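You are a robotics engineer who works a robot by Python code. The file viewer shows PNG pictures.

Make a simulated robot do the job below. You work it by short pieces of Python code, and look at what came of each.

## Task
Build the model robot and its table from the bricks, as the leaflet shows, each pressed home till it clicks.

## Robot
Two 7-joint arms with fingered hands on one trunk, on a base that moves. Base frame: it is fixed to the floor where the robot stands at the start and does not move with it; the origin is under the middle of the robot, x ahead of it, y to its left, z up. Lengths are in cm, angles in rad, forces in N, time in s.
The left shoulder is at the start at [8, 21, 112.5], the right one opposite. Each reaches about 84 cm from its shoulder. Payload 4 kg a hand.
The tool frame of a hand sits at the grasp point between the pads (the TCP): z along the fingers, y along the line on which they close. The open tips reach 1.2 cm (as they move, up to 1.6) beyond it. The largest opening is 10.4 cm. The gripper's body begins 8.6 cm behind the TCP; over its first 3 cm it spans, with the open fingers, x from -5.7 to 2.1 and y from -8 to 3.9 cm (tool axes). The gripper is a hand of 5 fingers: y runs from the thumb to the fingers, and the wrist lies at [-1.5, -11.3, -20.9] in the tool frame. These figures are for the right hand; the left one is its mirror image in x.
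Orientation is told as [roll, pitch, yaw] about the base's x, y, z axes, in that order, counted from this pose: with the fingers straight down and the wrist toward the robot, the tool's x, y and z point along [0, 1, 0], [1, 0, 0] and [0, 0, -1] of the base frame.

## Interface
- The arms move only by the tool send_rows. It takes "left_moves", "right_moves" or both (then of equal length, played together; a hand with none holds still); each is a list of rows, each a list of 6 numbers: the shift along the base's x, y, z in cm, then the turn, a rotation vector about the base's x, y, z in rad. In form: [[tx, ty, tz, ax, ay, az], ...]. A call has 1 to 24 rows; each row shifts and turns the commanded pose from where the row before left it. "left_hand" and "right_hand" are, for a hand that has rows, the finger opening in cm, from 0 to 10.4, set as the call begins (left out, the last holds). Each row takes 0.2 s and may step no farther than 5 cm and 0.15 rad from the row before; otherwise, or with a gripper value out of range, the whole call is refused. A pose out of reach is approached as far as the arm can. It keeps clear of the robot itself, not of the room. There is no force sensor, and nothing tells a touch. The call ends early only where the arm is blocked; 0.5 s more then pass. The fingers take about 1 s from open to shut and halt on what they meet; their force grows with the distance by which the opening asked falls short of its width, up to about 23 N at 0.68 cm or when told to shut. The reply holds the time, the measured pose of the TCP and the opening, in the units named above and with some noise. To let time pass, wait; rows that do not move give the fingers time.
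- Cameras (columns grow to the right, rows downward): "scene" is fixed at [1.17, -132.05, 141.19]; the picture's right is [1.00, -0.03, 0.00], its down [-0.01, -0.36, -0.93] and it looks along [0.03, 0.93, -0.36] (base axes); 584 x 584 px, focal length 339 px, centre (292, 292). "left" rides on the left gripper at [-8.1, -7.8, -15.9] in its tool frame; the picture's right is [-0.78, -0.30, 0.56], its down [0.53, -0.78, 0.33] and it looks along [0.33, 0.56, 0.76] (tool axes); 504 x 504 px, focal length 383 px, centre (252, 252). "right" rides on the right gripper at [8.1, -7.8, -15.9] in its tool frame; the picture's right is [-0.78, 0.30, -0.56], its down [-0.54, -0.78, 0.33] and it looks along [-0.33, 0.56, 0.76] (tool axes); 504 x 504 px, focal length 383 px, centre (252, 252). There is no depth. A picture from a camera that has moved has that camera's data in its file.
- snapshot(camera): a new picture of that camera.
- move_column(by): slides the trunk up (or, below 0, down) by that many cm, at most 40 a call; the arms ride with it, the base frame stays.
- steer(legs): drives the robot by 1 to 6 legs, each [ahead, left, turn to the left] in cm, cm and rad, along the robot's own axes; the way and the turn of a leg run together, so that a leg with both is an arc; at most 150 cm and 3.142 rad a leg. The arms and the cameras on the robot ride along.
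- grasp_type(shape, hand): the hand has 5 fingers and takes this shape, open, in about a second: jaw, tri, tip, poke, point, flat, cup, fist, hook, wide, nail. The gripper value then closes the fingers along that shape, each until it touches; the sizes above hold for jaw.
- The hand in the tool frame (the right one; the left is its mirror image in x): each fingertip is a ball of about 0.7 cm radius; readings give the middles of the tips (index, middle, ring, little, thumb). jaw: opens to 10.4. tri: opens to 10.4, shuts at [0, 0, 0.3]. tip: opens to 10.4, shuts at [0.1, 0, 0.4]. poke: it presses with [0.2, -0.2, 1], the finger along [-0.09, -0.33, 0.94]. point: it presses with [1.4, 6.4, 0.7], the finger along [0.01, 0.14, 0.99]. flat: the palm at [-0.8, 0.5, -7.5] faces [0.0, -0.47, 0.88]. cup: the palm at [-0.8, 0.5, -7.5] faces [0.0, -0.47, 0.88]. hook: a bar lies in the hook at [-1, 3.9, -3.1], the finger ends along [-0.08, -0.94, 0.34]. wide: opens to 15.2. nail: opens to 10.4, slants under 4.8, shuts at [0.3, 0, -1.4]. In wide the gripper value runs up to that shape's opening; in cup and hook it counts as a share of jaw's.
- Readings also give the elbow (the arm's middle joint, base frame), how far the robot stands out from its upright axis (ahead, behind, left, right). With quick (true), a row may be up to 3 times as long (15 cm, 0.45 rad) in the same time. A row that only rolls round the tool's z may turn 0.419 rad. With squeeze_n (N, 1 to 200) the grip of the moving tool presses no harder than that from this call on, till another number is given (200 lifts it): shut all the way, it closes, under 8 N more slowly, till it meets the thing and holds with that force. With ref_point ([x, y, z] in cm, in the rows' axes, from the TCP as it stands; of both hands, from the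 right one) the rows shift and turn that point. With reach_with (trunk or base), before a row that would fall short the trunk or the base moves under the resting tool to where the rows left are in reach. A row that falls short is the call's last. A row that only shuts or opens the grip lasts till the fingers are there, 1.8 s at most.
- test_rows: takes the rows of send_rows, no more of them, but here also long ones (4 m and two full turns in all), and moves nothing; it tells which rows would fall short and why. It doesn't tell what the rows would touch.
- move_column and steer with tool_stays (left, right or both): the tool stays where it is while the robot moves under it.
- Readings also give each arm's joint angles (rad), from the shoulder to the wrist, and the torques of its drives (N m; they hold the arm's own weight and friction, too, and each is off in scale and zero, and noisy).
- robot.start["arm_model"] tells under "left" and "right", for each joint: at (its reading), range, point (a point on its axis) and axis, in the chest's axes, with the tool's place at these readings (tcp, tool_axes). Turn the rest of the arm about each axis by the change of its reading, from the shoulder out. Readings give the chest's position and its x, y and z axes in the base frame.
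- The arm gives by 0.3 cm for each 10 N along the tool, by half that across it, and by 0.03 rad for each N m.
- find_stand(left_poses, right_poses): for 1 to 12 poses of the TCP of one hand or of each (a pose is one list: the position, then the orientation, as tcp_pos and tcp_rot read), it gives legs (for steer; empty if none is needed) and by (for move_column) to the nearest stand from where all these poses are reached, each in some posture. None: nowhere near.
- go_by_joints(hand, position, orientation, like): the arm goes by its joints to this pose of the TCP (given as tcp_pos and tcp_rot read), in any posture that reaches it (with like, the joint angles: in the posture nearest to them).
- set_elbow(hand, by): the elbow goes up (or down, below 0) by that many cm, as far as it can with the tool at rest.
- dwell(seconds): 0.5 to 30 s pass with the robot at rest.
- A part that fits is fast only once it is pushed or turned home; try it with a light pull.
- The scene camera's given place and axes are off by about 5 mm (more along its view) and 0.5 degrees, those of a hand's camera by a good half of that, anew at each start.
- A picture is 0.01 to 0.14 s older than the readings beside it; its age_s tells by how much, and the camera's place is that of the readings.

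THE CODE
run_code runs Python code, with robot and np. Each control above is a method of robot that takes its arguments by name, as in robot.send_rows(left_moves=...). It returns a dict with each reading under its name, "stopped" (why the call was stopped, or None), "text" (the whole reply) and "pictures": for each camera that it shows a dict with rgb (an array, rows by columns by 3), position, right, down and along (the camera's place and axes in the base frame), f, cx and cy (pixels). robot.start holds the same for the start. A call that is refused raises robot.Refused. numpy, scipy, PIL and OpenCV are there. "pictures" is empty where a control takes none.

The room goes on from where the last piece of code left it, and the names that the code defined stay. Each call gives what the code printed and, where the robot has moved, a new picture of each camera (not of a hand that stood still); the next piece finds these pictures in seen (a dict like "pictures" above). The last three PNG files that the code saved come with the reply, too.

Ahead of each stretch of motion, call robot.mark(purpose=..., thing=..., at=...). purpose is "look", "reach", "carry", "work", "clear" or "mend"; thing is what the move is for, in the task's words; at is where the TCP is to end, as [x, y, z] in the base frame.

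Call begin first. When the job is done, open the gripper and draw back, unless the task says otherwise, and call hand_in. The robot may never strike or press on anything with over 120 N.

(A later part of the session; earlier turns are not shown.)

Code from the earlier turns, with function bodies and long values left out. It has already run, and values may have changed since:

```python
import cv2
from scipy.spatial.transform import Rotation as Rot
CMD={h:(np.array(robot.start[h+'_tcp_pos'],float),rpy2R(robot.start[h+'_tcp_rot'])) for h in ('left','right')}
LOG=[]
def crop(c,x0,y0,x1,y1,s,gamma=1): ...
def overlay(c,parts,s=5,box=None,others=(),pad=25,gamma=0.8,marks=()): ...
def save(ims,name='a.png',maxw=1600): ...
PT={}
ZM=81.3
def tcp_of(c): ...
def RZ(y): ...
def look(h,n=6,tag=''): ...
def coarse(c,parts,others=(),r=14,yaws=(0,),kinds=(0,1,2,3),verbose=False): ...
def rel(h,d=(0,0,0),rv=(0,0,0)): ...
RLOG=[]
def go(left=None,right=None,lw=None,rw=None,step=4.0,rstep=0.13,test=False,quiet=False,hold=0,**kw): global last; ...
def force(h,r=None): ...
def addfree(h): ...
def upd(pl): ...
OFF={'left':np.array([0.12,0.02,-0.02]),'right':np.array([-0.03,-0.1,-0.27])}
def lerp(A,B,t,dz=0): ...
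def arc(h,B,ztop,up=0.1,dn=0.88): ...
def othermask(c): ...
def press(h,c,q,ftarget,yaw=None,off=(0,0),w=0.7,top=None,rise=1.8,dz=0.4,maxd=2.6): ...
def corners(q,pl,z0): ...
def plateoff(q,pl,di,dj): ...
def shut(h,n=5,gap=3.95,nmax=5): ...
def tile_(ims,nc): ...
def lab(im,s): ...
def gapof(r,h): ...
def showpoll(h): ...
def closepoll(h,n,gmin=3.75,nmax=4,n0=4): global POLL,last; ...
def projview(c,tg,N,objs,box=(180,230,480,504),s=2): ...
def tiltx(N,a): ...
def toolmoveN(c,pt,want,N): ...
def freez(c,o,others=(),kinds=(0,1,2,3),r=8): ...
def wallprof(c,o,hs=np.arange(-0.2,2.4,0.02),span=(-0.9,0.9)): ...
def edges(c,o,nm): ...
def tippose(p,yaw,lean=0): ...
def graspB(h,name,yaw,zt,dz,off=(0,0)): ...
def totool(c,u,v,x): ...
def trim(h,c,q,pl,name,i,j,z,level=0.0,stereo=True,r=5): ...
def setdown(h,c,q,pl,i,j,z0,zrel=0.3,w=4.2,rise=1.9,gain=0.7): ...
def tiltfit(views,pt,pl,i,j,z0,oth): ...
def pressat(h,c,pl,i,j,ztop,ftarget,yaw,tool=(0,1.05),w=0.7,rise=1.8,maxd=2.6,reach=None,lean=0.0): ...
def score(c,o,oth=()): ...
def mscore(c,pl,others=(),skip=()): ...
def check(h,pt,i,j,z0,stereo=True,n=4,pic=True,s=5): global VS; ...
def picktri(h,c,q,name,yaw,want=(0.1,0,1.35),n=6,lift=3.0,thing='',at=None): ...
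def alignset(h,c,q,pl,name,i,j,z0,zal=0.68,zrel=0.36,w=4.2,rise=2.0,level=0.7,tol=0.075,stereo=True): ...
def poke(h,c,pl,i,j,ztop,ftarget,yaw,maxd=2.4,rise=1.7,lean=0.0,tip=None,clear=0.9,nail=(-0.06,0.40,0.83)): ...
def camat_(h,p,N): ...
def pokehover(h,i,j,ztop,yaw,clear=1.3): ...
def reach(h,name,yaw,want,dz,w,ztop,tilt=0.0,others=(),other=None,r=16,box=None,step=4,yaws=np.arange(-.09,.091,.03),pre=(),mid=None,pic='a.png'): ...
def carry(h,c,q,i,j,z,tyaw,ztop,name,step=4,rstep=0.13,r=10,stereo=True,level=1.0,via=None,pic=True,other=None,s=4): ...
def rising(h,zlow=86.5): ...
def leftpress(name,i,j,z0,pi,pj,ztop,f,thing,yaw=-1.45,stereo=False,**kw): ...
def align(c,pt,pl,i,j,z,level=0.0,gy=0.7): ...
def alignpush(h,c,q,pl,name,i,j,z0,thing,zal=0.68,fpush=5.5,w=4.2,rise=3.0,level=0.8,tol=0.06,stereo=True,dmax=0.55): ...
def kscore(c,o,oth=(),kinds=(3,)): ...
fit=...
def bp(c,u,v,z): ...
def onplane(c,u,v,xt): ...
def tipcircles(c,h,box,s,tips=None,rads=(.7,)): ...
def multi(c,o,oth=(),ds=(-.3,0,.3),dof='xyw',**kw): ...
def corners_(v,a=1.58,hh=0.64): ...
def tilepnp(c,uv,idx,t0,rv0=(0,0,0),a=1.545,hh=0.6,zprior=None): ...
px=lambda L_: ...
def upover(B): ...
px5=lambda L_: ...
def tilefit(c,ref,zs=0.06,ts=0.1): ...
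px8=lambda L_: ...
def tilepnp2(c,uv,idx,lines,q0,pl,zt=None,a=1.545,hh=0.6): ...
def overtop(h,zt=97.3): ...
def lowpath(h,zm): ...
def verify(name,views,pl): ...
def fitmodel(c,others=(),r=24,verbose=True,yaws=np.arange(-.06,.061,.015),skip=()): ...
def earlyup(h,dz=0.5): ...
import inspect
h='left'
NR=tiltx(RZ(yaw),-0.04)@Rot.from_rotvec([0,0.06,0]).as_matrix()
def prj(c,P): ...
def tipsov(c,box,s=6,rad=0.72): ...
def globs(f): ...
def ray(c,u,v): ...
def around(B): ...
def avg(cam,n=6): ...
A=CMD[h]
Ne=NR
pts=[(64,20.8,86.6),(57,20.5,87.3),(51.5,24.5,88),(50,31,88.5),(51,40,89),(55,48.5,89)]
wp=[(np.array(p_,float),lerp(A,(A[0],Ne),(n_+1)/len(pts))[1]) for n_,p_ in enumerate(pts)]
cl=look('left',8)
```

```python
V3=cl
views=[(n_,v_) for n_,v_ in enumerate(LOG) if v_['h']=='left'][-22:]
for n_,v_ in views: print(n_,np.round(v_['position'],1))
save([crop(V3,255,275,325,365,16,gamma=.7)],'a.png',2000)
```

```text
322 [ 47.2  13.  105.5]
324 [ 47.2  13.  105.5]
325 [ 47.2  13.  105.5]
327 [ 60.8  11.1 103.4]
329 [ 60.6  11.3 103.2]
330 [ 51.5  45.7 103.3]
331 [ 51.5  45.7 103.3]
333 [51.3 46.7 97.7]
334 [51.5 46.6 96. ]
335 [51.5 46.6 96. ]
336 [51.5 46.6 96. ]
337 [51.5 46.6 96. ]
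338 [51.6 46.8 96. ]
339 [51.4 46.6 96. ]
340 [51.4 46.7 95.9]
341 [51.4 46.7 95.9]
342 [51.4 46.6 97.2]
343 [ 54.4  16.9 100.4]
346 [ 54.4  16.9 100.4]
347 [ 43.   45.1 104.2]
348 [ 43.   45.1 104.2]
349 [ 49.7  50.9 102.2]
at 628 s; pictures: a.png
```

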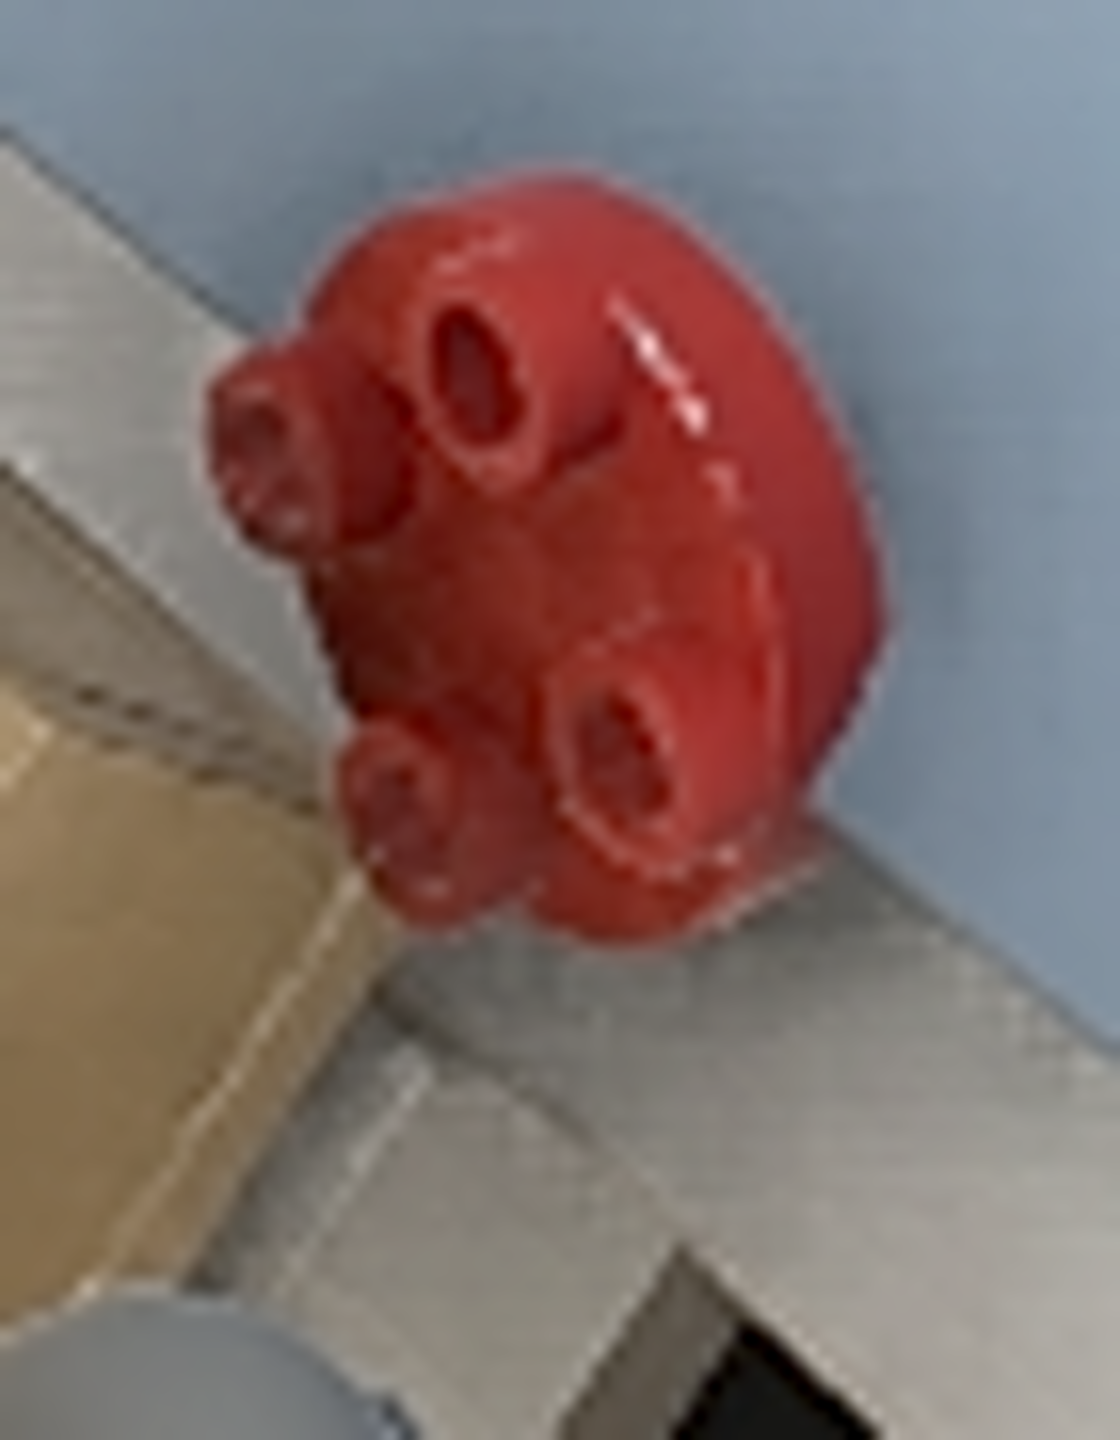

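```python
from scipy.optimize import least_squares
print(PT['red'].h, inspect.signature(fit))
st=np.array([(268,458),(478,378),(626,755),(410,815)])/16+[255,275]-0.5
loc=np.array([(0.8,0.8),(0.8,-0.8),(-0.8,-0.8),(-0.8,0.8)])
def res(x):
    Rm=Rot.from_rotvec(x[3:]).as_matrix();P=x[:3]+np.c_[loc,np.full(4,0.64+0.36)]@Rm.T
    return (prj(V3,P)[0]-st).ravel()
s0=least_squares(res,[64.2,54,81.2,-0.3,0,0]);print(s0.x,s0.fun.round(2))
q=PT['red'].copy();q.p=s0.x[:3].copy();q.R=Rot.from_rotvec(s0.x[3:]).as_matrix()
fit([V3,LOG[348]],q,[],dof='xyzuvw',rngs=(2,1.8,1.5,1.2,1.2),verbose=True)
print(q.p,q.R[:,2],Rot.from_matrix(q.R).as_euler('zyx'))
save([overlay(V3,[q],10,(255,275,325,345),gamma=.7),overlay(LOG[348],[q],10,(185,305,255,375),gamma=.7)],'a.png',2000)
# lines as planes
def plane(c,p1,p2):
    o1,d1=ray(c,*p1);o2,d2=ray(c,*p2);n_=np.cross(d1,d2);n_/=np.linalg.norm(n_);return n_,n_@o1
V1=LOG[331];V2=LOG[348]
f6=lambda u,v:(u/6+170-.5,v/6+230-.5);f3=lambda u,v:(u/3-.5,v/3-.5)
for nm_,(u,v) in dict(matA=(450,270),matB=(820,578),matC=(1378,1043),tabA=(770,738),tabB=(1030,987),tabC=(1378,1298),traybot=(655,615),traybot2=(385,315),traytop=(530,540),traytop2=(240,268)).items():
    print(nm_,[bp(V3,*f6(u,v),z_).round(2).tolist() for z_ in (ZM,ZM-0.5,ZM-1.0,ZM+1.5,ZM+2,ZM+2.5)])
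```

```text
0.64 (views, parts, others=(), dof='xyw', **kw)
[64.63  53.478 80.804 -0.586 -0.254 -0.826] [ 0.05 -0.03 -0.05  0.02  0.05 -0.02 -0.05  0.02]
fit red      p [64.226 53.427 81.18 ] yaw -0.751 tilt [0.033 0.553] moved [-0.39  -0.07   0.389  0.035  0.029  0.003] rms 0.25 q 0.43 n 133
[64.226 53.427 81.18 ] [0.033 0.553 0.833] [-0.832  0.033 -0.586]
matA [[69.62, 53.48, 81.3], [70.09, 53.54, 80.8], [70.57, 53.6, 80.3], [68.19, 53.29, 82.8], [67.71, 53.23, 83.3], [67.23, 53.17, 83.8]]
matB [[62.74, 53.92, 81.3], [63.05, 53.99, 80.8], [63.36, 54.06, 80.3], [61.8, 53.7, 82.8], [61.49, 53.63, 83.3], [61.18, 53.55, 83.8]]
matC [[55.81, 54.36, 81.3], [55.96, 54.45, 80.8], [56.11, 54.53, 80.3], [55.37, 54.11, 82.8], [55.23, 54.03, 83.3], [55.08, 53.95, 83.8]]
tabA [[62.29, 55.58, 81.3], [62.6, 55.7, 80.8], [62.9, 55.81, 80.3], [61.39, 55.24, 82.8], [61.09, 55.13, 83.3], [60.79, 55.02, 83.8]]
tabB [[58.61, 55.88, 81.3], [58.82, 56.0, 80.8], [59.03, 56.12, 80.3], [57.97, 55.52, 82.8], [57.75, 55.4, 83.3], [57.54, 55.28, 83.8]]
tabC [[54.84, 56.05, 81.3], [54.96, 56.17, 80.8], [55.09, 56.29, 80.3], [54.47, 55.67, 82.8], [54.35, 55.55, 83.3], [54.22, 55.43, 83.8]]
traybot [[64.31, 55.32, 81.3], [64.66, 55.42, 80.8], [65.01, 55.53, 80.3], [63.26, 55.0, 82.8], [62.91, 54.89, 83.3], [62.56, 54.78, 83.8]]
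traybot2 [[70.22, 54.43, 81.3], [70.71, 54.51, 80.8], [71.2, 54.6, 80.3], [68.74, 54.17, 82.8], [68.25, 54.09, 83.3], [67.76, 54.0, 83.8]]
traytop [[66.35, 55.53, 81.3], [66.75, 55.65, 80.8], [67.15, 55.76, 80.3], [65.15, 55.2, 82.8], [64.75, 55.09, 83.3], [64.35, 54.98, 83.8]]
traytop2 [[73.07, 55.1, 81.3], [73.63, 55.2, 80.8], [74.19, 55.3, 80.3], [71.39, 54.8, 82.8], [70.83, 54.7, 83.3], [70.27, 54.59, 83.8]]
at 628 s; pictures: a.png
```

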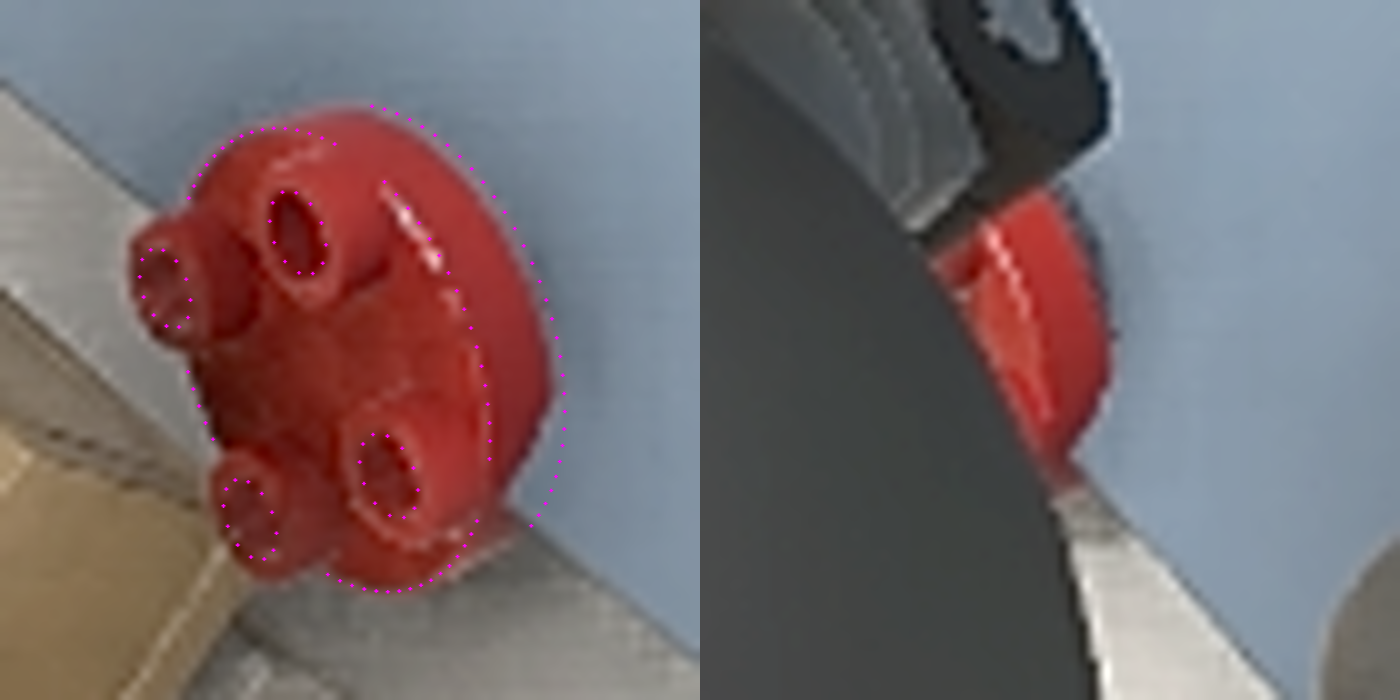

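```python
PT['red']=q.copy();qT=q.copy()
NP=RZ(-1.33);nl=np.array([-0.16,0.45,1.15])
B=(np.array([64.22,53.95,83.9])-NP@nl+OFF[h],NP)
A=CMD[h];mid=lerp(A,B,0.75);mid[0][2]=B[0][2]+2.3
go(left=[mid,B],step=2,test=True)
print(B[0],OFF[h])
```

```text
7 every row is in reach
left fingertips at the last pose, as now bent (base frame): [[64.6, 51.7, 86.3], [64.8, 55.1, 89.6], [66.4, 55.7, 90.5], [67.6, 56.1, 91.1], [63.3, 57.2, 86.4]]
[64.388 54.445 85.03 ] [ 0.12  0.02 -0.02]
at 628 s; pictures: scene
```

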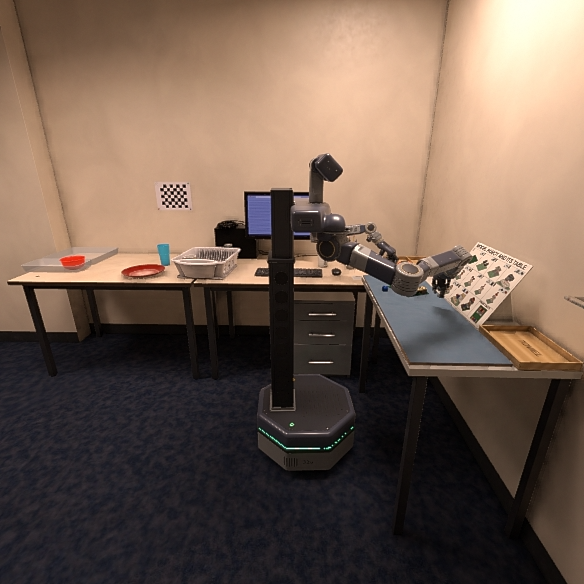

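```python
robot.mark(purpose='mend',thing='red round plate',at=[float(v) for v in B[0]])
last=robot.grasp_type(shape='poke',hand='left')
go(left=[mid,B],step=2,hold=1)
print(last['left_fingertips']);addfree(h)
c=look(h,8);q=qT.copy();coarse(c,q,[],8,(0,));fit(c,q,[],dof='xyzuvw',prior={'z':.15,'u':.03,'v':.03},rngs=(2,1.8,1.5,1.2,1.2),verbose=True)
q2=q.copy();fit([c,V3],q2,[],dof='xyzuvw',rngs=(3,2,1.8,1.5,1.2,1.2),verbose=True)
save([overlay(c,[q],8,(200,250,320,400),gamma=.7),overlay(V3,[q2],8,(240,250,340,370),gamma=.7)],'a.png',2000)
```

```text
left t 631.6 pos [64.2  54.46 84.92] rot [-0.001 -0.003 -1.336] err [-0.19  0.01 -0.11] [-0.003  0.    -0.006] w 0.01 F [-0.2  0.   0.9] el [ 33.  61. 105.] 
[[-0.2, 0.06, 0.29], [0.89, -0.41, -4.69], [2.6, -0.8, -5.53], [3.69, -0.92, -6.14], [-0.6, -0.25, -4.11]]
fit red      p [64.183 53.588 81.172] yaw -0.756 tilt [0.035 0.553] moved [ 0.004  0.03  -0.008 -0.001 -0.    -0.005] rms 0.33 q 0.37 n 89
fit red      p [64.384 53.486 80.943] yaw -0.738 tilt [-0.009  0.602] moved [ 0.173 -0.07  -0.252 -0.06  -0.045  0.012] rms 0.34 q 0.32 n 220
at 632 s; pictures: scene, left, a.png
```

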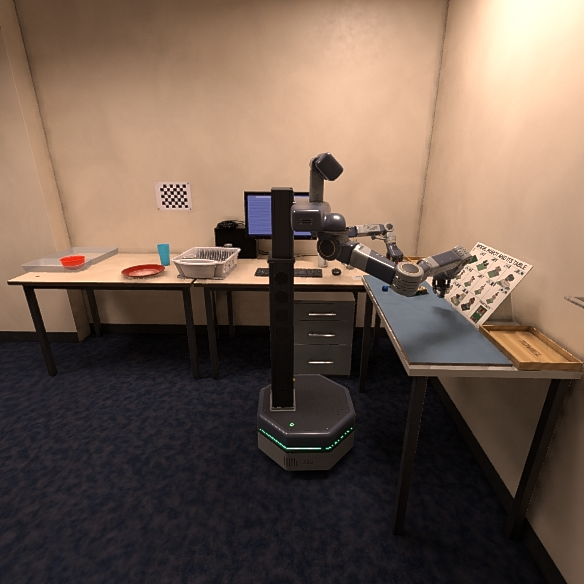

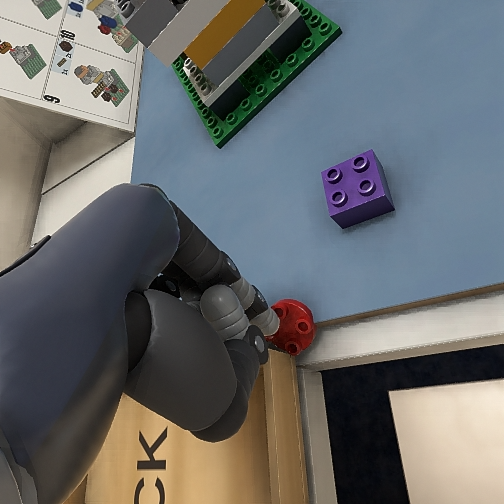

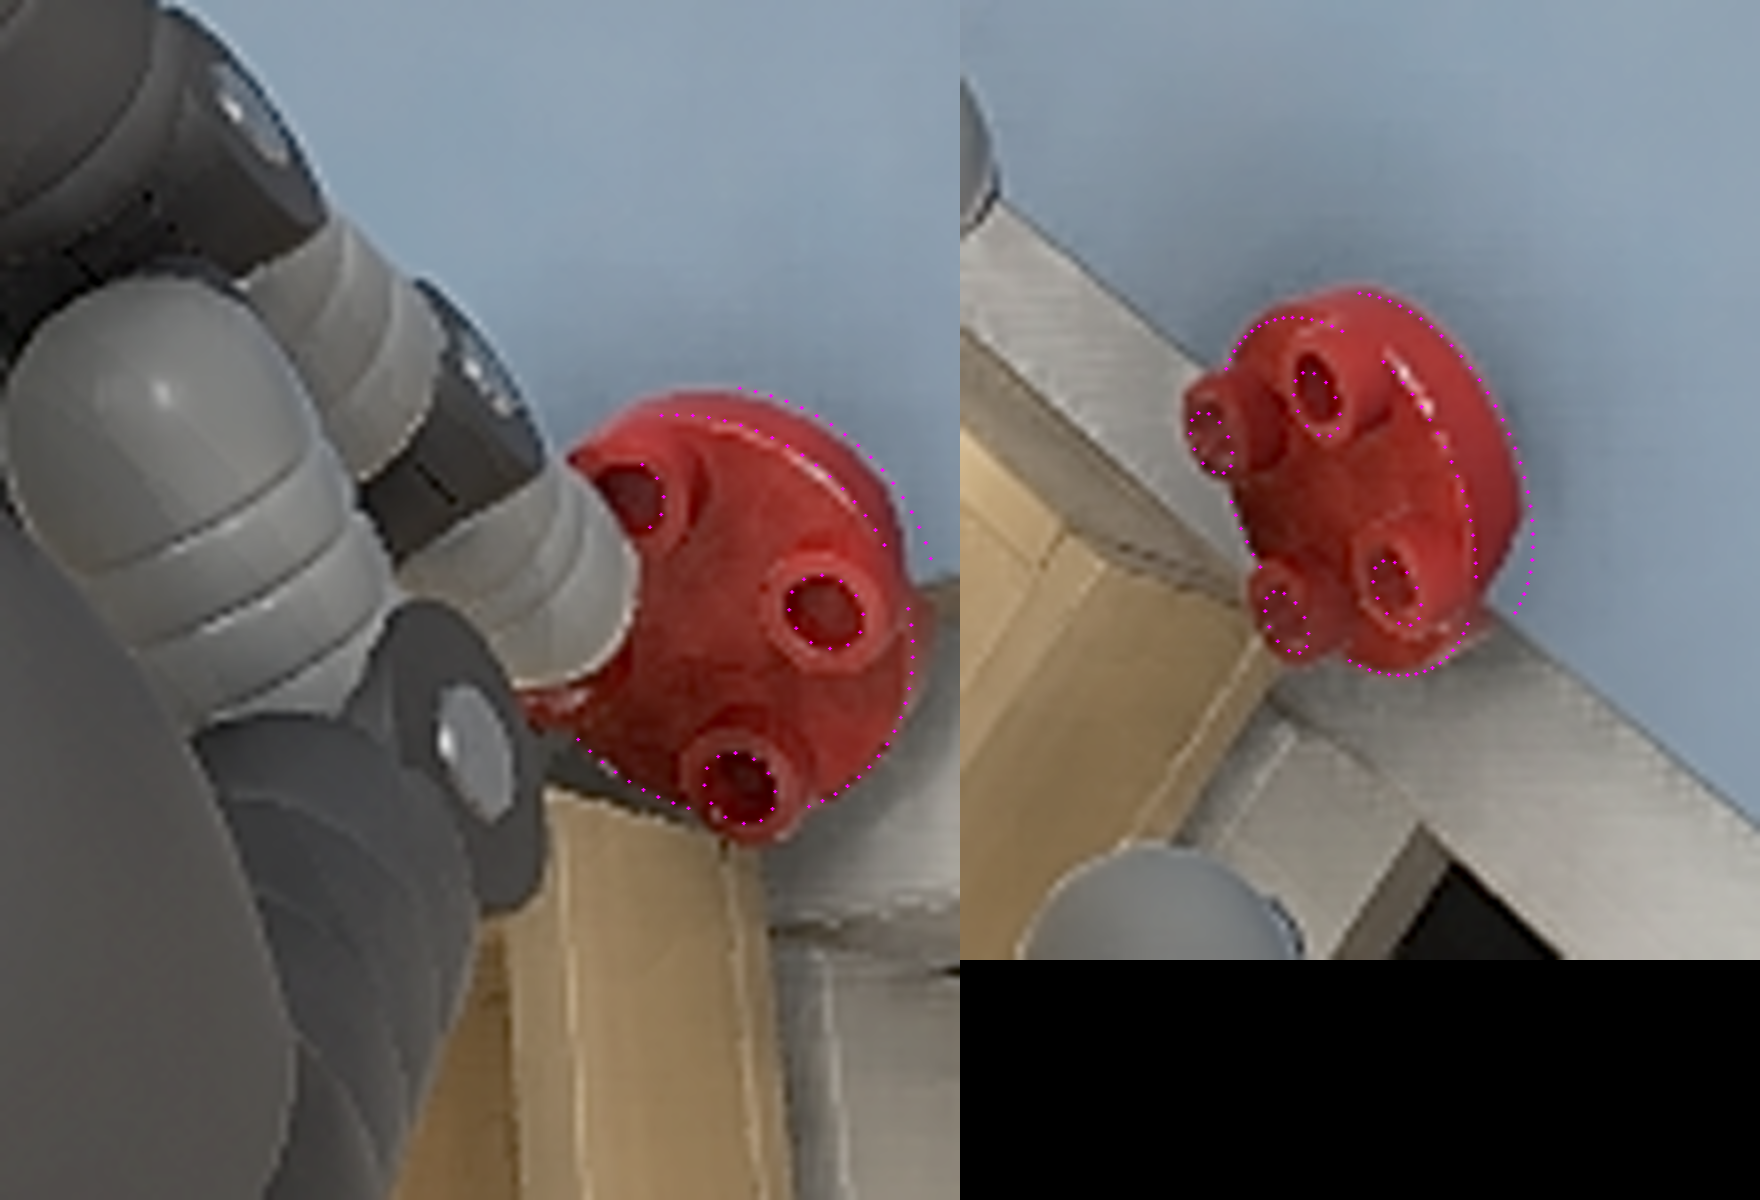

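```python
V4=c
def fitpurple(v,dof='xyw'):
    p_=PT['purple'].copy();p_.p[2]=ZM;coarse(v,p_,[],8,(0,));fit(v,p_,[],dof=dof,rngs=(3,2,1.5,1.2,1.2));return p_
for v in (V3,V4):
    fitpurple(v);fitpurple(v,'xyzw');pm=fitmodel(v,[]);print(pm.p,Rot.from_matrix(pm.R).as_euler('zyx'))
for v,q_ in ((V3,qT),(V4,q)):
    q3=q_.copy();fit(v,q3,[],dof='xyzuvw',rngs=(2,1.5,1.2,1.2),verbose=True)
# kink of the rim where it meets the mat
th=np.linspace(0,2*np.pi,720);rim=qT.p+np.c_[1.58*np.cos(th),1.58*np.sin(th),0*th]@qT.R.T
uv,_=prj(V3,rim);n_=np.argmin(np.linalg.norm(uv-[310.0,313.5],axis=1));print(uv[n_],rim[n_],bp(V3,310.0,313.5,ZM))
print('mat edge V4',[bp(V4,u_,v_,ZM).round(2) for u_,v_ in ((313.5,322),(400,304.5),(500,284))])
save([crop(V4,280,280,400,380,12,gamma=.7)],'a.png',2000)
```

```text
fit purple   p [58.304 47.379 81.301] yaw -1.601 tilt [0. 0.] moved [ 0.014 -0.011  0.003] rms 0.30 q 0.36 n 240
fit purple   p [58.374 47.348 81.129] yaw -1.600 tilt [0. 0.] moved [ 0.084 -0.042 -0.172  0.003] rms 0.23 q 0.44 n 240
   base(left) [64.86 27.82 81.37] yaw 1.903 score [np.float64(0.46), np.float64(0.45), np.float64(0.46)]
[64.856 27.818 81.369] [1.903 0.001 0.   ]
fit purple   p [58.234 47.474 81.301] yaw -1.602 tilt [0. 0.] moved [ 0.03  -0.038  0.002] rms 0.31 q 0.40 n 237
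fit purple   p [58.273 47.319 81.065] yaw -1.602 tilt [0. 0.] moved [ 0.069 -0.193 -0.235  0.002] rms 0.19 q 0.55 n 237
   base(left) [64.86 27.77 81.16] yaw 1.901 score [np.float64(0.46), np.float64(0.46), np.float64(0.46)]
[64.856 27.772 81.157] [1.901 0.001 0.003]
fit red      p [64.219 53.425 81.19 ] yaw -0.748 tilt [0.033 0.553] moved [-0.007 -0.001  0.009 -0.     0.002  0.002] rms 0.25 q 0.43 n 133
fit red      p [64.453 53.43  80.643] yaw -0.760 tilt [0.01 0.55] moved [ 0.253 -0.16  -0.528  0.004 -0.027  0.005] rms 0.32 q 0.39 n 87
[311.746 313.32 ] [62.726 53.044 81.494] [62.951 53.136 81.301]
mat edge V4 [array([62.77, 53.93, 81.3 ]), array([57.93, 54.29, 81.3 ]), array([53.5 , 54.61, 81.3 ])]
at 632 s; pictures: a.png
```

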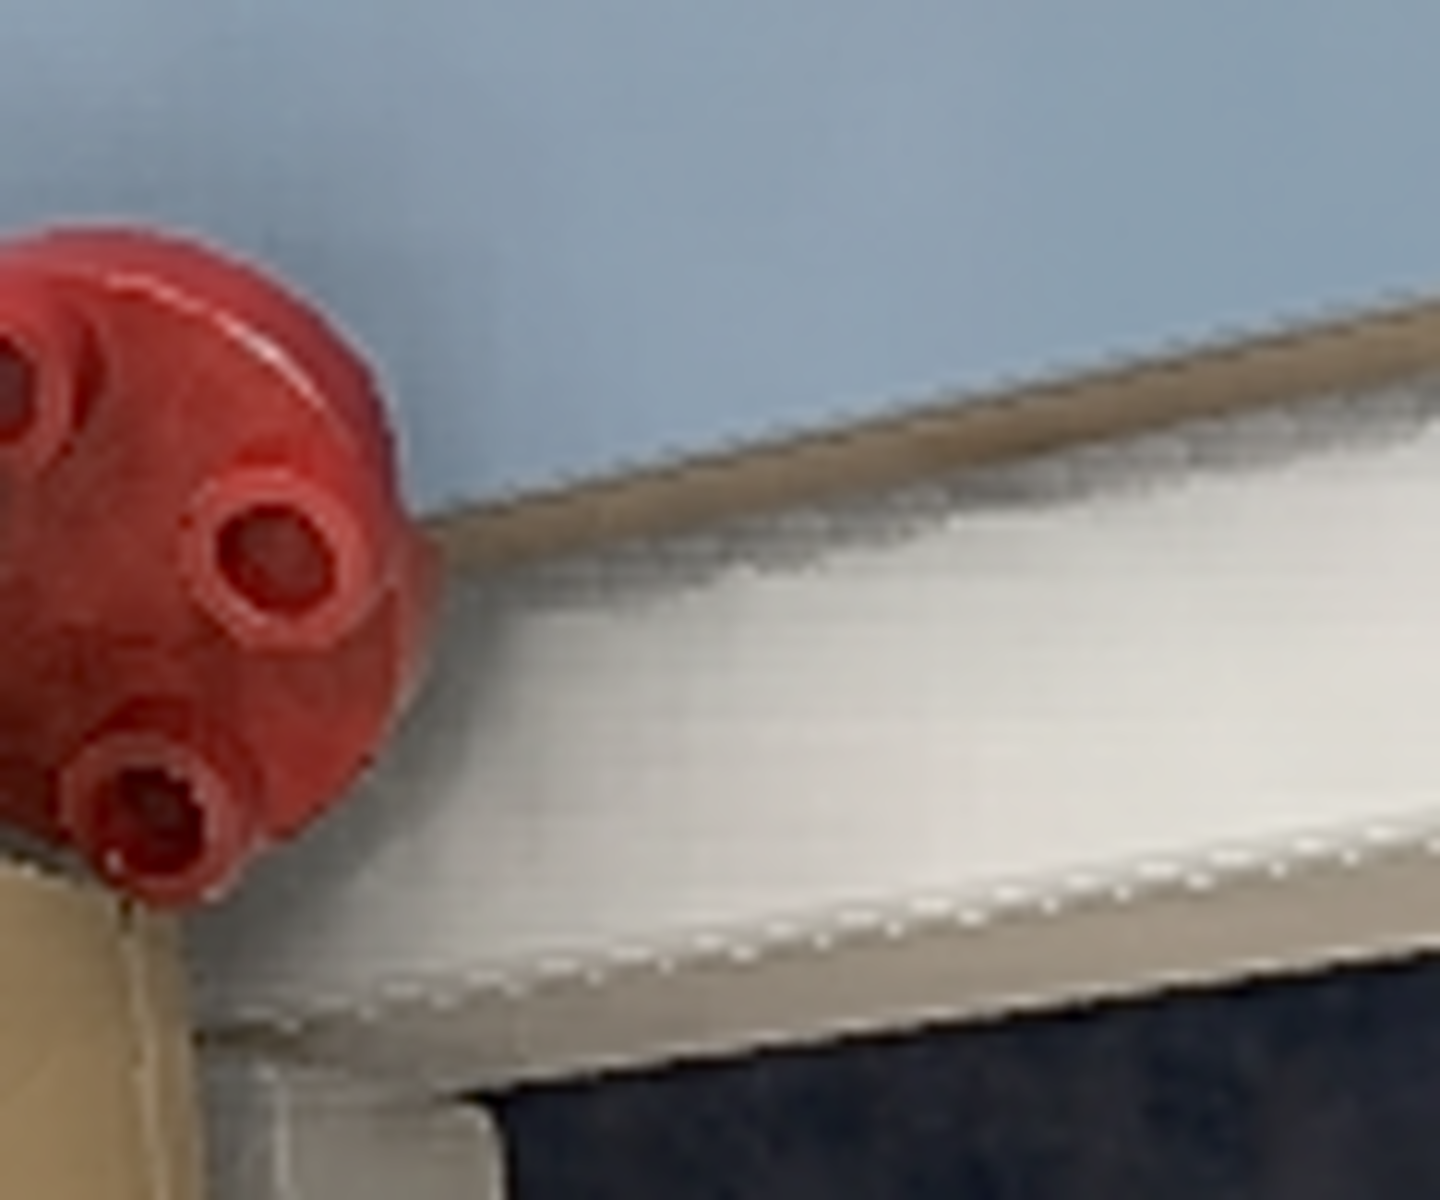

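```python
nl=np.array([-0.14,0.46,1.18])
def nailto(P,c): 
    p,M=tcp_of(c);return (c['cmd'][0]+np.array(P,float)-(p+M@nl),c['cmd'][1])
W=nailto((64.25,54.02,81.92),V4)
go(left=[(W[0]+[0,0,0.5],W[1]),W],step=0.7,hold=1)
c=look(h,6);p,M=tcp_of(c);print('nail',p+M@nl,last['left_fingertips'][0],force(h))
q3=q.copy();q3.p=np.array([64.27,53.54,81.0]);coarse(c,q3,[],5,(0,));fit(c,q3,[],dof='xy',rngs=(2,1.8,1.5,1.2,1.2),verbose=True);fitpurple(c)
im=overlay(c,[q3],10,(225,280,315,380),gamma=.7);uv,_=prj(c,p+M@nl);cv2.circle(im,tuple(((uv[0]-[225,280]+.5)*10).astype(int).tolist()),4,(255,255,0),-1)
save([im],'a.png',2000)
```

```text
left t 632.6 pos [64.26 54.54 82.93] rot [-0.002 -0.002 -1.331] err [-0.28  0.05 -0.19] [-0.002  0.001 -0.001] w 0.01 F [-0.3  0.1  0.2] el [ 33.  61. 104.] 
nail [64.348 54.017 81.862] [-0.2, 0.06, 0.29] [-0.3  0.1  0.2]
fit red      p [64.312 53.536 81.   ] yaw -0.756 tilt [0.035 0.553] moved [-0.02   0.013] rms 0.29 q 0.38 n 75
fit purple   p [58.339 47.494 81.301] yaw -1.601 tilt [0. 0.] moved [ 0.016 -0.022  0.003] rms 0.34 q 0.36 n 233
at 633 s; pictures: scene, left, a.png
```

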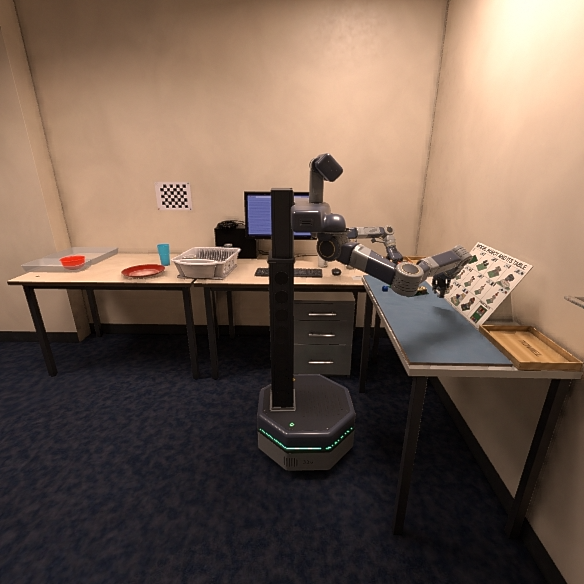

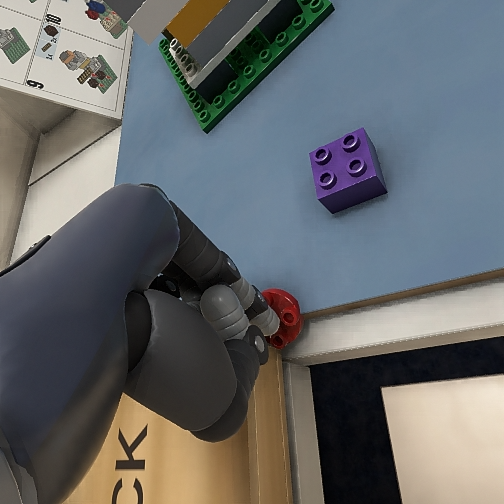

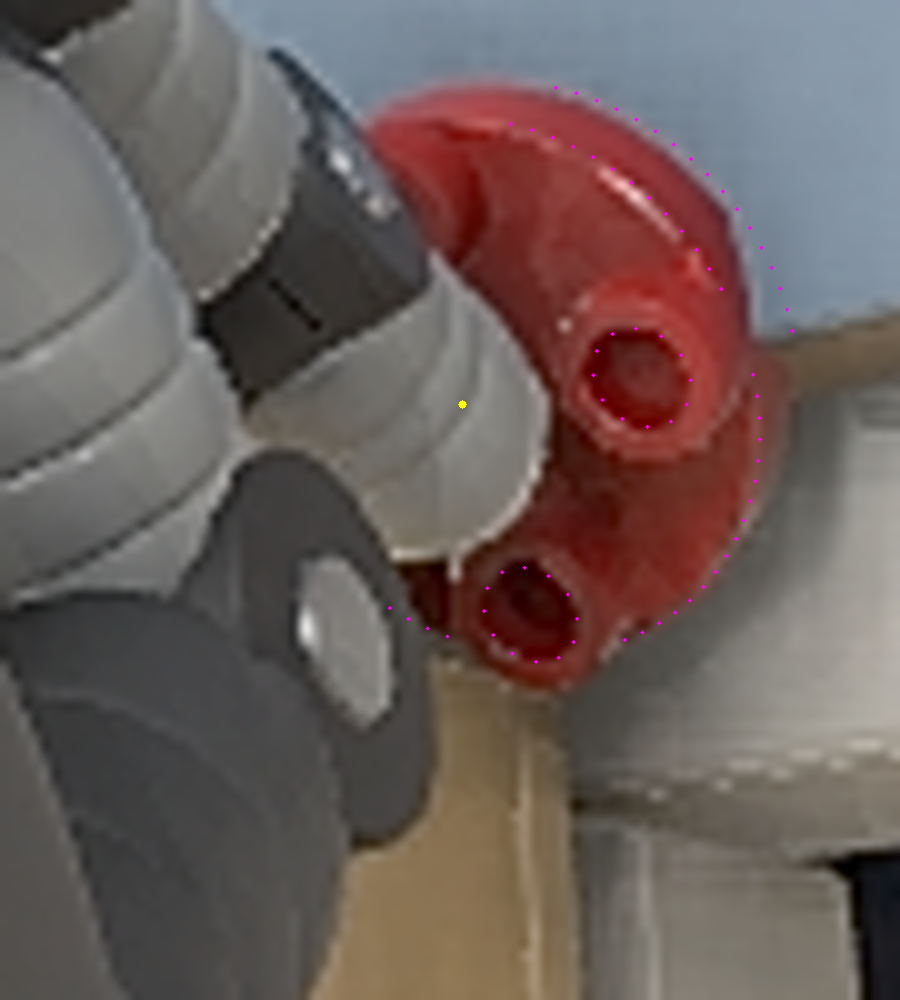

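```python
robot.mark(purpose='mend',thing='red round plate',at=[65.6,47.5,83.2])
go(left=[rel(h,(-0.05,-0.55,0.08)),rel(h,(-0.08,-1.1,0.22)),rel(h,(-0.08,-1.9,0.22))],step=0.4,hold=0)
c=look(h,6);p,M=tcp_of(c);print('nail',p+M@nl,last['left_fingertips'][0],force(h))
save([crop(c,225,270,325,380,10,gamma=.7)],'a.png',2000)
```

```text
left t 634.2 pos [64.19 52.56 83.19] rot [-0.002  0.    -1.331] err [-0.27 -0.03 -0.15] [-0.     0.002 -0.001] w 0.01 F [-0.2 -0.  -0.8] el [ 32.  62. 104.] 
nail [64.232 52.171 81.972] [-0.2, 0.06, 0.29] [-0.2 -0.  -0.8]
at 634 s; pictures: scene, left, a.png
```

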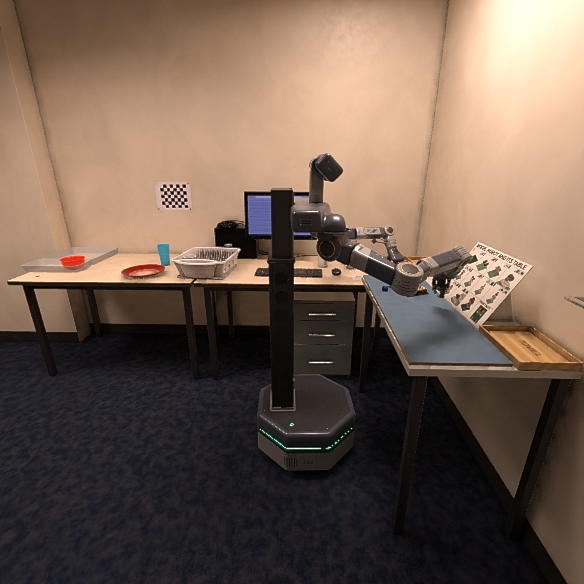

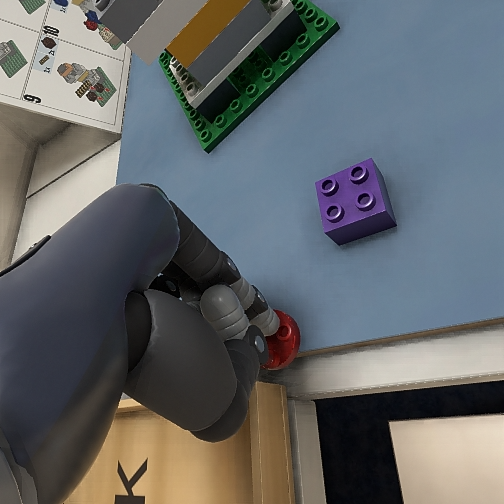

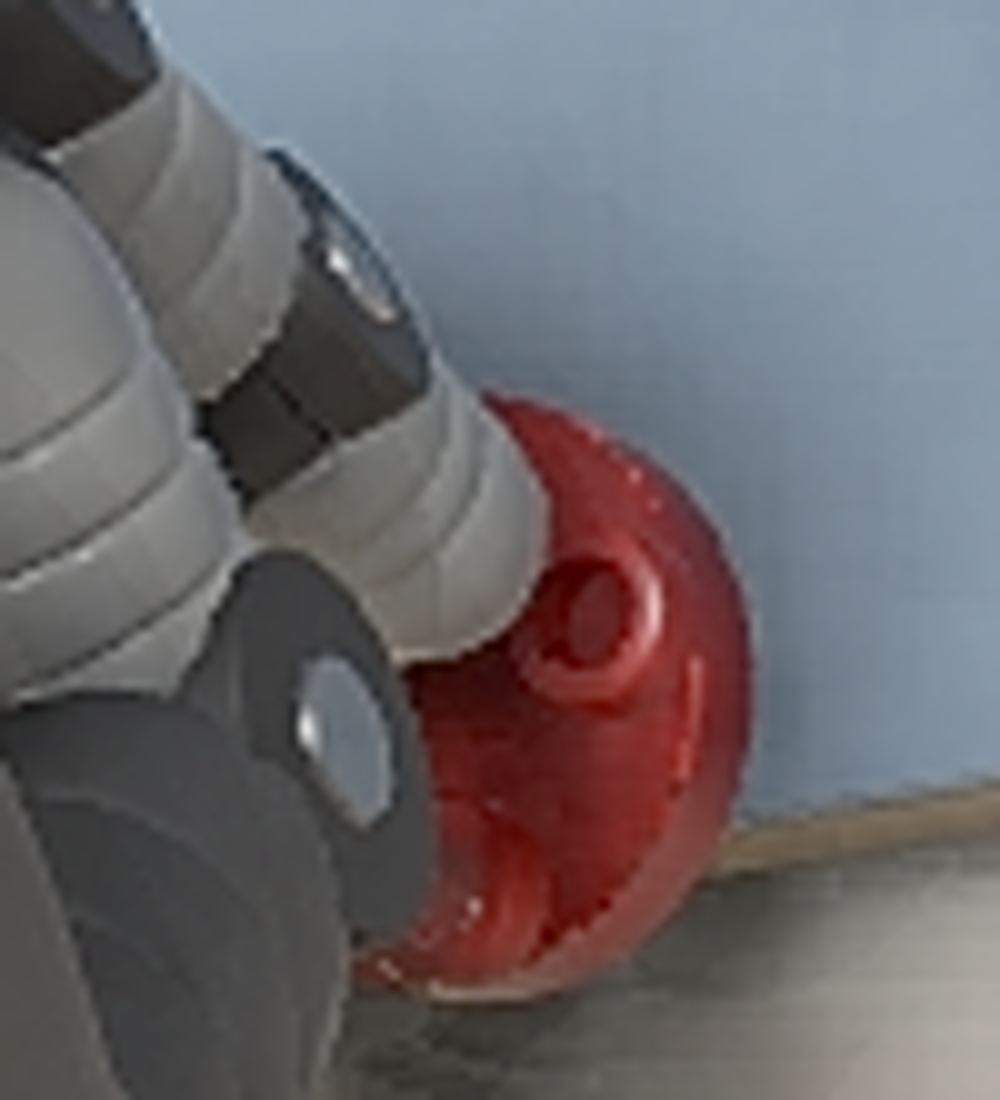

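```python
go(left=[rel(h,(0.1,-1.0,0.03)),rel(h,(1.45,-6.4,0.03))],step=0.9,hold=0)
c=look(h,6);p,M=tcp_of(c);print('nail',p+M@nl,last['left_fingertips'][0],force(h))
save([crop(c,225,270,325,380,10,gamma=.7)],'a.png',2000)
for a_,r_ in RLOG:
    if r_.get('right_shape')=='nail' and r_['t']>560:
        t_=r_['right_fingertips'];print(round(r_['t'],1),{k_:v_ for k_,v_ in a_.items() if 'moves' not in k_},len(a_.get('right_moves',[])),r_['right_tcp_pos'],r_['right_tcp_rot'],t_[0],t_[4])
        if r_['t']>605: break
```

```text
left t 636.4 pos [65.52 46.1  83.38] rot [-0.002  0.    -1.331] err [-0.39 -0.09  0.01] [-0.     0.002 -0.001] w 0.01 F [-0.2  0.2  0.9] el [ 34.  60. 103.] 
nail [65.625 45.706 82.165] [-0.2, 0.06, 0.29] [-0.2  0.2  0.9]
at 636 s; pictures: scene, left, a.png
```

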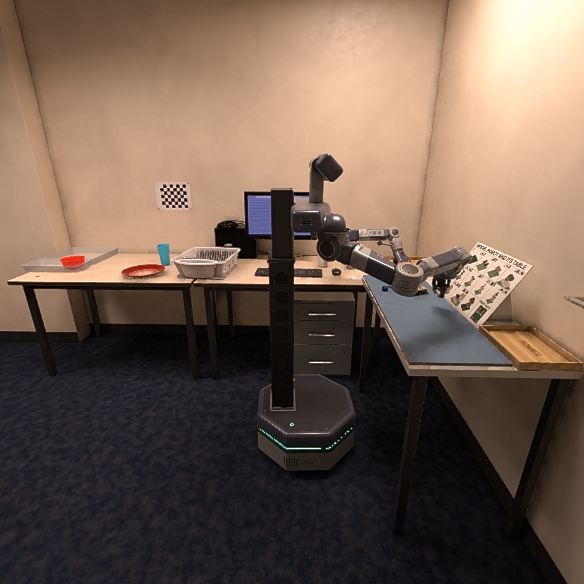

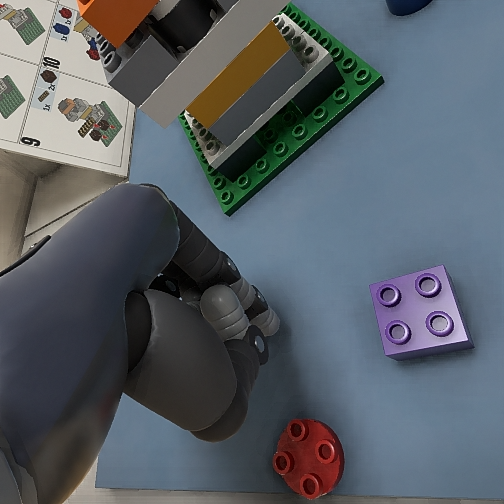

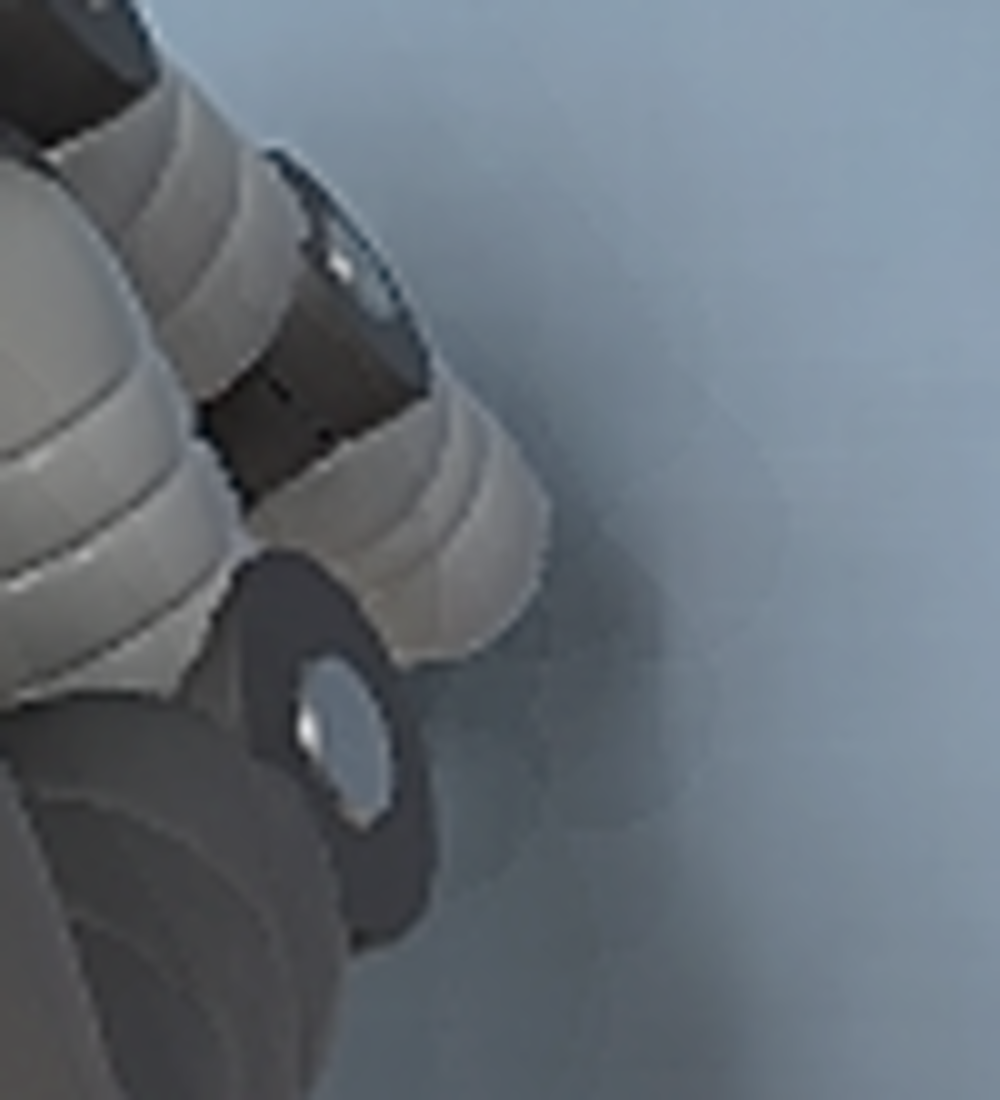

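```python
q=PT['red'].copy();q.R=Rot.from_euler('z',-0.75).as_matrix();q.p=bp(c,308,458,ZM+0.64)-[0,0,0.64];print(q.p)
coarse(c,q,[],10,np.arange(-.5,.51,.06));fit(c,q,[],dof='xyw',rngs=(3,2,1.5,1.2,1.2),verbose=True);fitpurple(c)
print('mat edge',[bp(c,u_,v_,ZM).round(2) for u_,v_ in ((250,492),(400,497))])
PT['red']=q.copy()
save([overlay(c,[q],8,(250,400,370,504),gamma=.7)],'a.png',2000)
print([list(x.keys())[:5] for x in RLOG[-1]])
for x in RLOG:
    r_,a_=(x[0],x[1]) if 't' in x[0] else (x[1],x[0])
    if r_.get('right_shape')=='nail' and 560<r_['t']<605:
        t_=r_['right_fingertips'];print(round(r_['t'],1),{k_:v_ for k_,v_ in a_.items() if 'moves' not in k_},len(a_.get('right_moves',[])),r_['right_tcp_pos'],r_['right_tcp_rot'],t_[0],t_[4])
```

```text
[64.752 52.333 81.301]
fit red      p [64.796 52.278 81.301] yaw -0.654 tilt [0. 0.] moved [ 0.001 -0.011 -0.004] rms 0.33 q 0.40 n 108
fit purple   p [58.359 47.398 81.301] yaw -1.600 tilt [0. 0.] moved [ 0.049 -0.059  0.004] rms 0.30 q 0.29 n 240
mat edge [array([68.52, 53.56, 81.3 ]), array([61.26, 54.03, 81.3 ])]
[['stopped', 't', 'left_tcp_pos', 'left_tcp_rot', 'left_grip_width'], []]
563.5 {} 0 [69.64, 22.44, 83.73] [0.007, -0.023, 1.856] [0.25, 2.0, -1.46] [0.19, -2.18, -1.53]
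564.7 {} 0 [69.64, 22.42, 83.75] [0.007, -0.023, 1.856] [0.25, 2.0, -1.46] [0.19, -2.18, -1.53]
565.6 {} 0 [69.53, 22.47, 82.38] [0.016, -0.034, 1.863] [0.25, 2.0, -1.46] [0.19, -2.18, -1.53]
566.1 {} 0 [69.59, 22.42, 82.1] [0.014, -0.034, 1.861] [0.25, 2.0, -1.46] [0.19, -2.18, -1.53]
567.4 {'right_hand': 3.8} 0 [69.78, 22.64, 82.07] [0.016, -0.034, 1.863] [0.12, 2.57, -1.36] [0.11, -2.66, -1.45]
568.4 {} 0 [69.61, 22.72, 84.32] [0.014, -0.034, 1.863] [0.12, 2.57, -1.36] [0.11, -2.66, -1.45]
571.2 {} 0 [73.07, 4.38, 87.58] [0.002, -0.041, 1.399] [0.12, 2.57, -1.36] [0.11, -2.66, -1.45]
571.9 {} 0 [73.07, 4.38, 87.59] [0.002, -0.041, 1.399] [0.12, 2.57, -1.36] [0.11, -2.66, -1.45]
572.7 {} 0 [73.03, 4.38, 87.63] [0.002, -0.041, 1.4] [0.12, 2.57, -1.36] [0.11, -2.66, -1.45]
573.4 {} 0 [73.02, 4.38, 87.61] [0.002, -0.041, 1.399] [0.12, 2.57, -1.36] [0.11, -2.66, -1.45]
574.1 {} 0 [73.11, 4.46, 87.64] [0.0, -0.041, 1.399] [0.12, 2.57, -1.36] [0.11, -2.66, -1.45]
575.8 {} 0 [73.15, 4.42, 87.58] [0.002, -0.041, 1.4] [0.12, 2.57, -1.36] [0.11, -2.66, -1.45]
577.2 {} 0 [73.14, 4.42, 87.59] [0.002, -0.041, 1.399] [0.12, 2.57, -1.36] [0.11, -2.66, -1.45]
577.7 {} 0 [73.16, 4.42, 87.56] [0.002, -0.041, 1.399] [0.12, 2.57, -1.36] [0.11, -2.66, -1.45]
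578.7 {} 0 [73.11, 4.42, 87.57] [0.002, -0.041, 1.4] [0.12, 2.57, -1.36] [0.11, -2.66, -1.45]
579.4 {} 0 [73.1, 4.42, 87.6] [0.002, -0.041, 1.4] [0.12, 2.57, -1.36] [0.11, -2.66, -1.45]
580.0 {} 0 [73.14, 4.46, 87.58] [0.0, -0.041, 1.4] [0.12, 2.57, -1.36] [0.11, -2.66, -1.45]
580.7 {} 0 [73.13, 4.46, 87.6] [0.0, -0.041, 1.4] [0.12, 2.57, -1.36] [0.11, -2.66, -1.45]
582.4 {} 0 [73.04, 4.32, 87.6] [0.002, -0.041, 1.4] [0.12, 2.57, -1.36] [0.11, -2.66, -1.45]
585.1 {'right_hand': 3.4} 0 [71.65, 7.99, 82.67] [0.001, -0.039, 1.215] [0.19, 2.42, -1.3] [0.27, -2.43, -1.52]
586.2 {} 0 [71.75, 7.72, 81.45] [0.0, -0.04, 1.216] [0.19, 2.42, -1.3] [0.27, -2.43, -1.52]
587.3 {'right_hand': 2.45} 0 [71.73, 7.79, 81.33] [0.0, -0.04, 1.216] [0.38, 1.82, -1.46] [0.15, -2.04, -1.49]
588.0 {} 0 [71.82, 7.78, 81.23] [0.0, -0.04, 1.216] [0.38, 1.82, -1.46] [0.15, -2.04, -1.49]
588.3 {} 0 [71.83, 7.77, 81.18] [0.0, -0.04, 1.216] [0.38, 1.82, -1.46] [0.15, -2.04, -1.49]
588.6 {} 0 [71.76, 7.72, 81.01] [-0.001, -0.04, 1.216] [0.38, 1.82, -1.46] [0.19, -2.04, -1.62]
589.7 {'right_hand': 1.85, 'squeeze_n': 4} 0 [71.73, 7.72, 80.98] [0.001, -0.04, 1.216] [0.34, 1.68, -1.43] [0.2, -1.67, -1.61]
590.3 {'right_hand': 1.52, 'squeeze_n': 4} 0 [71.79, 7.72, 81.03] [0.001, -0.041, 1.216] [0.34, 1.68, -1.43] [0.31, -1.65, -1.6]
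591.4 {} 0 [71.8, 7.67, 82.26] [0.0, -0.038, 1.216] [0.25, 1.63, -1.4] [0.37, -1.58, -1.47]
594.6 {} 0 [66.66, 21.57, 85.02] [0.003, -0.013, 1.884] [0.25, 1.63, -1.4] [0.37, -1.58, -1.47]
595.3 {} 0 [66.63, 21.51, 84.39] [0.009, -0.028, 1.89] [0.25, 1.63, -1.4] [0.37, -1.58, -1.47]
596.0 {} 0 [66.45, 21.45, 83.98] [0.006, -0.038, 1.898] [0.25, 1.63, -1.4] [0.26, -1.64, -1.56]
597.6 {'right_hand': 3.1, 'squeeze_n': 200} 0 [66.62, 21.46, 84.11] [0.006, -0.037, 1.898] [0.23, 2.3, -1.41] [0.15, -2.38, -1.6]
598.5 {} 0 [66.44, 21.55, 85.91] [0.006, -0.037, 1.898] [0.23, 2.3, -1.41] [0.15, -2.38, -1.6]
601.3 {} 0 [67.99, 2.48, 87.66] [0.001, 0.001, 1.5] [0.23, 2.3, -1.41] [0.15, -2.38, -1.6]
601.9 {} 0 [68.0, 2.49, 87.67] [0.001, 0.001, 1.5] [0.23, 2.3, -1.41] [0.15, -2.38, -1.6]
602.8 {} 0 [67.9, 2.38, 87.7] [-0.002, -0.001, 1.496] [0.23, 2.3, -1.41] [0.15, -2.38, -1.6]
603.4 {} 0 [67.9, 2.39, 87.69] [-0.002, 0.001, 1.496] [0.23, 2.3, -1.41] [0.15, -2.38, -1.6]
604.1 {} 0 [67.9, 2.42, 87.7] [-0.001, 0.001, 1.499] [0.23, 2.3, -1.41] [0.15, -2.38, -1.6]
604.8 {} 0 [67.89, 2.41, 87.71] [-0.001, 0.001, 1.499] [0.23, 2.3, -1.41] [0.15, -2.38, -1.6]
at 636 s; pictures: a.png
```

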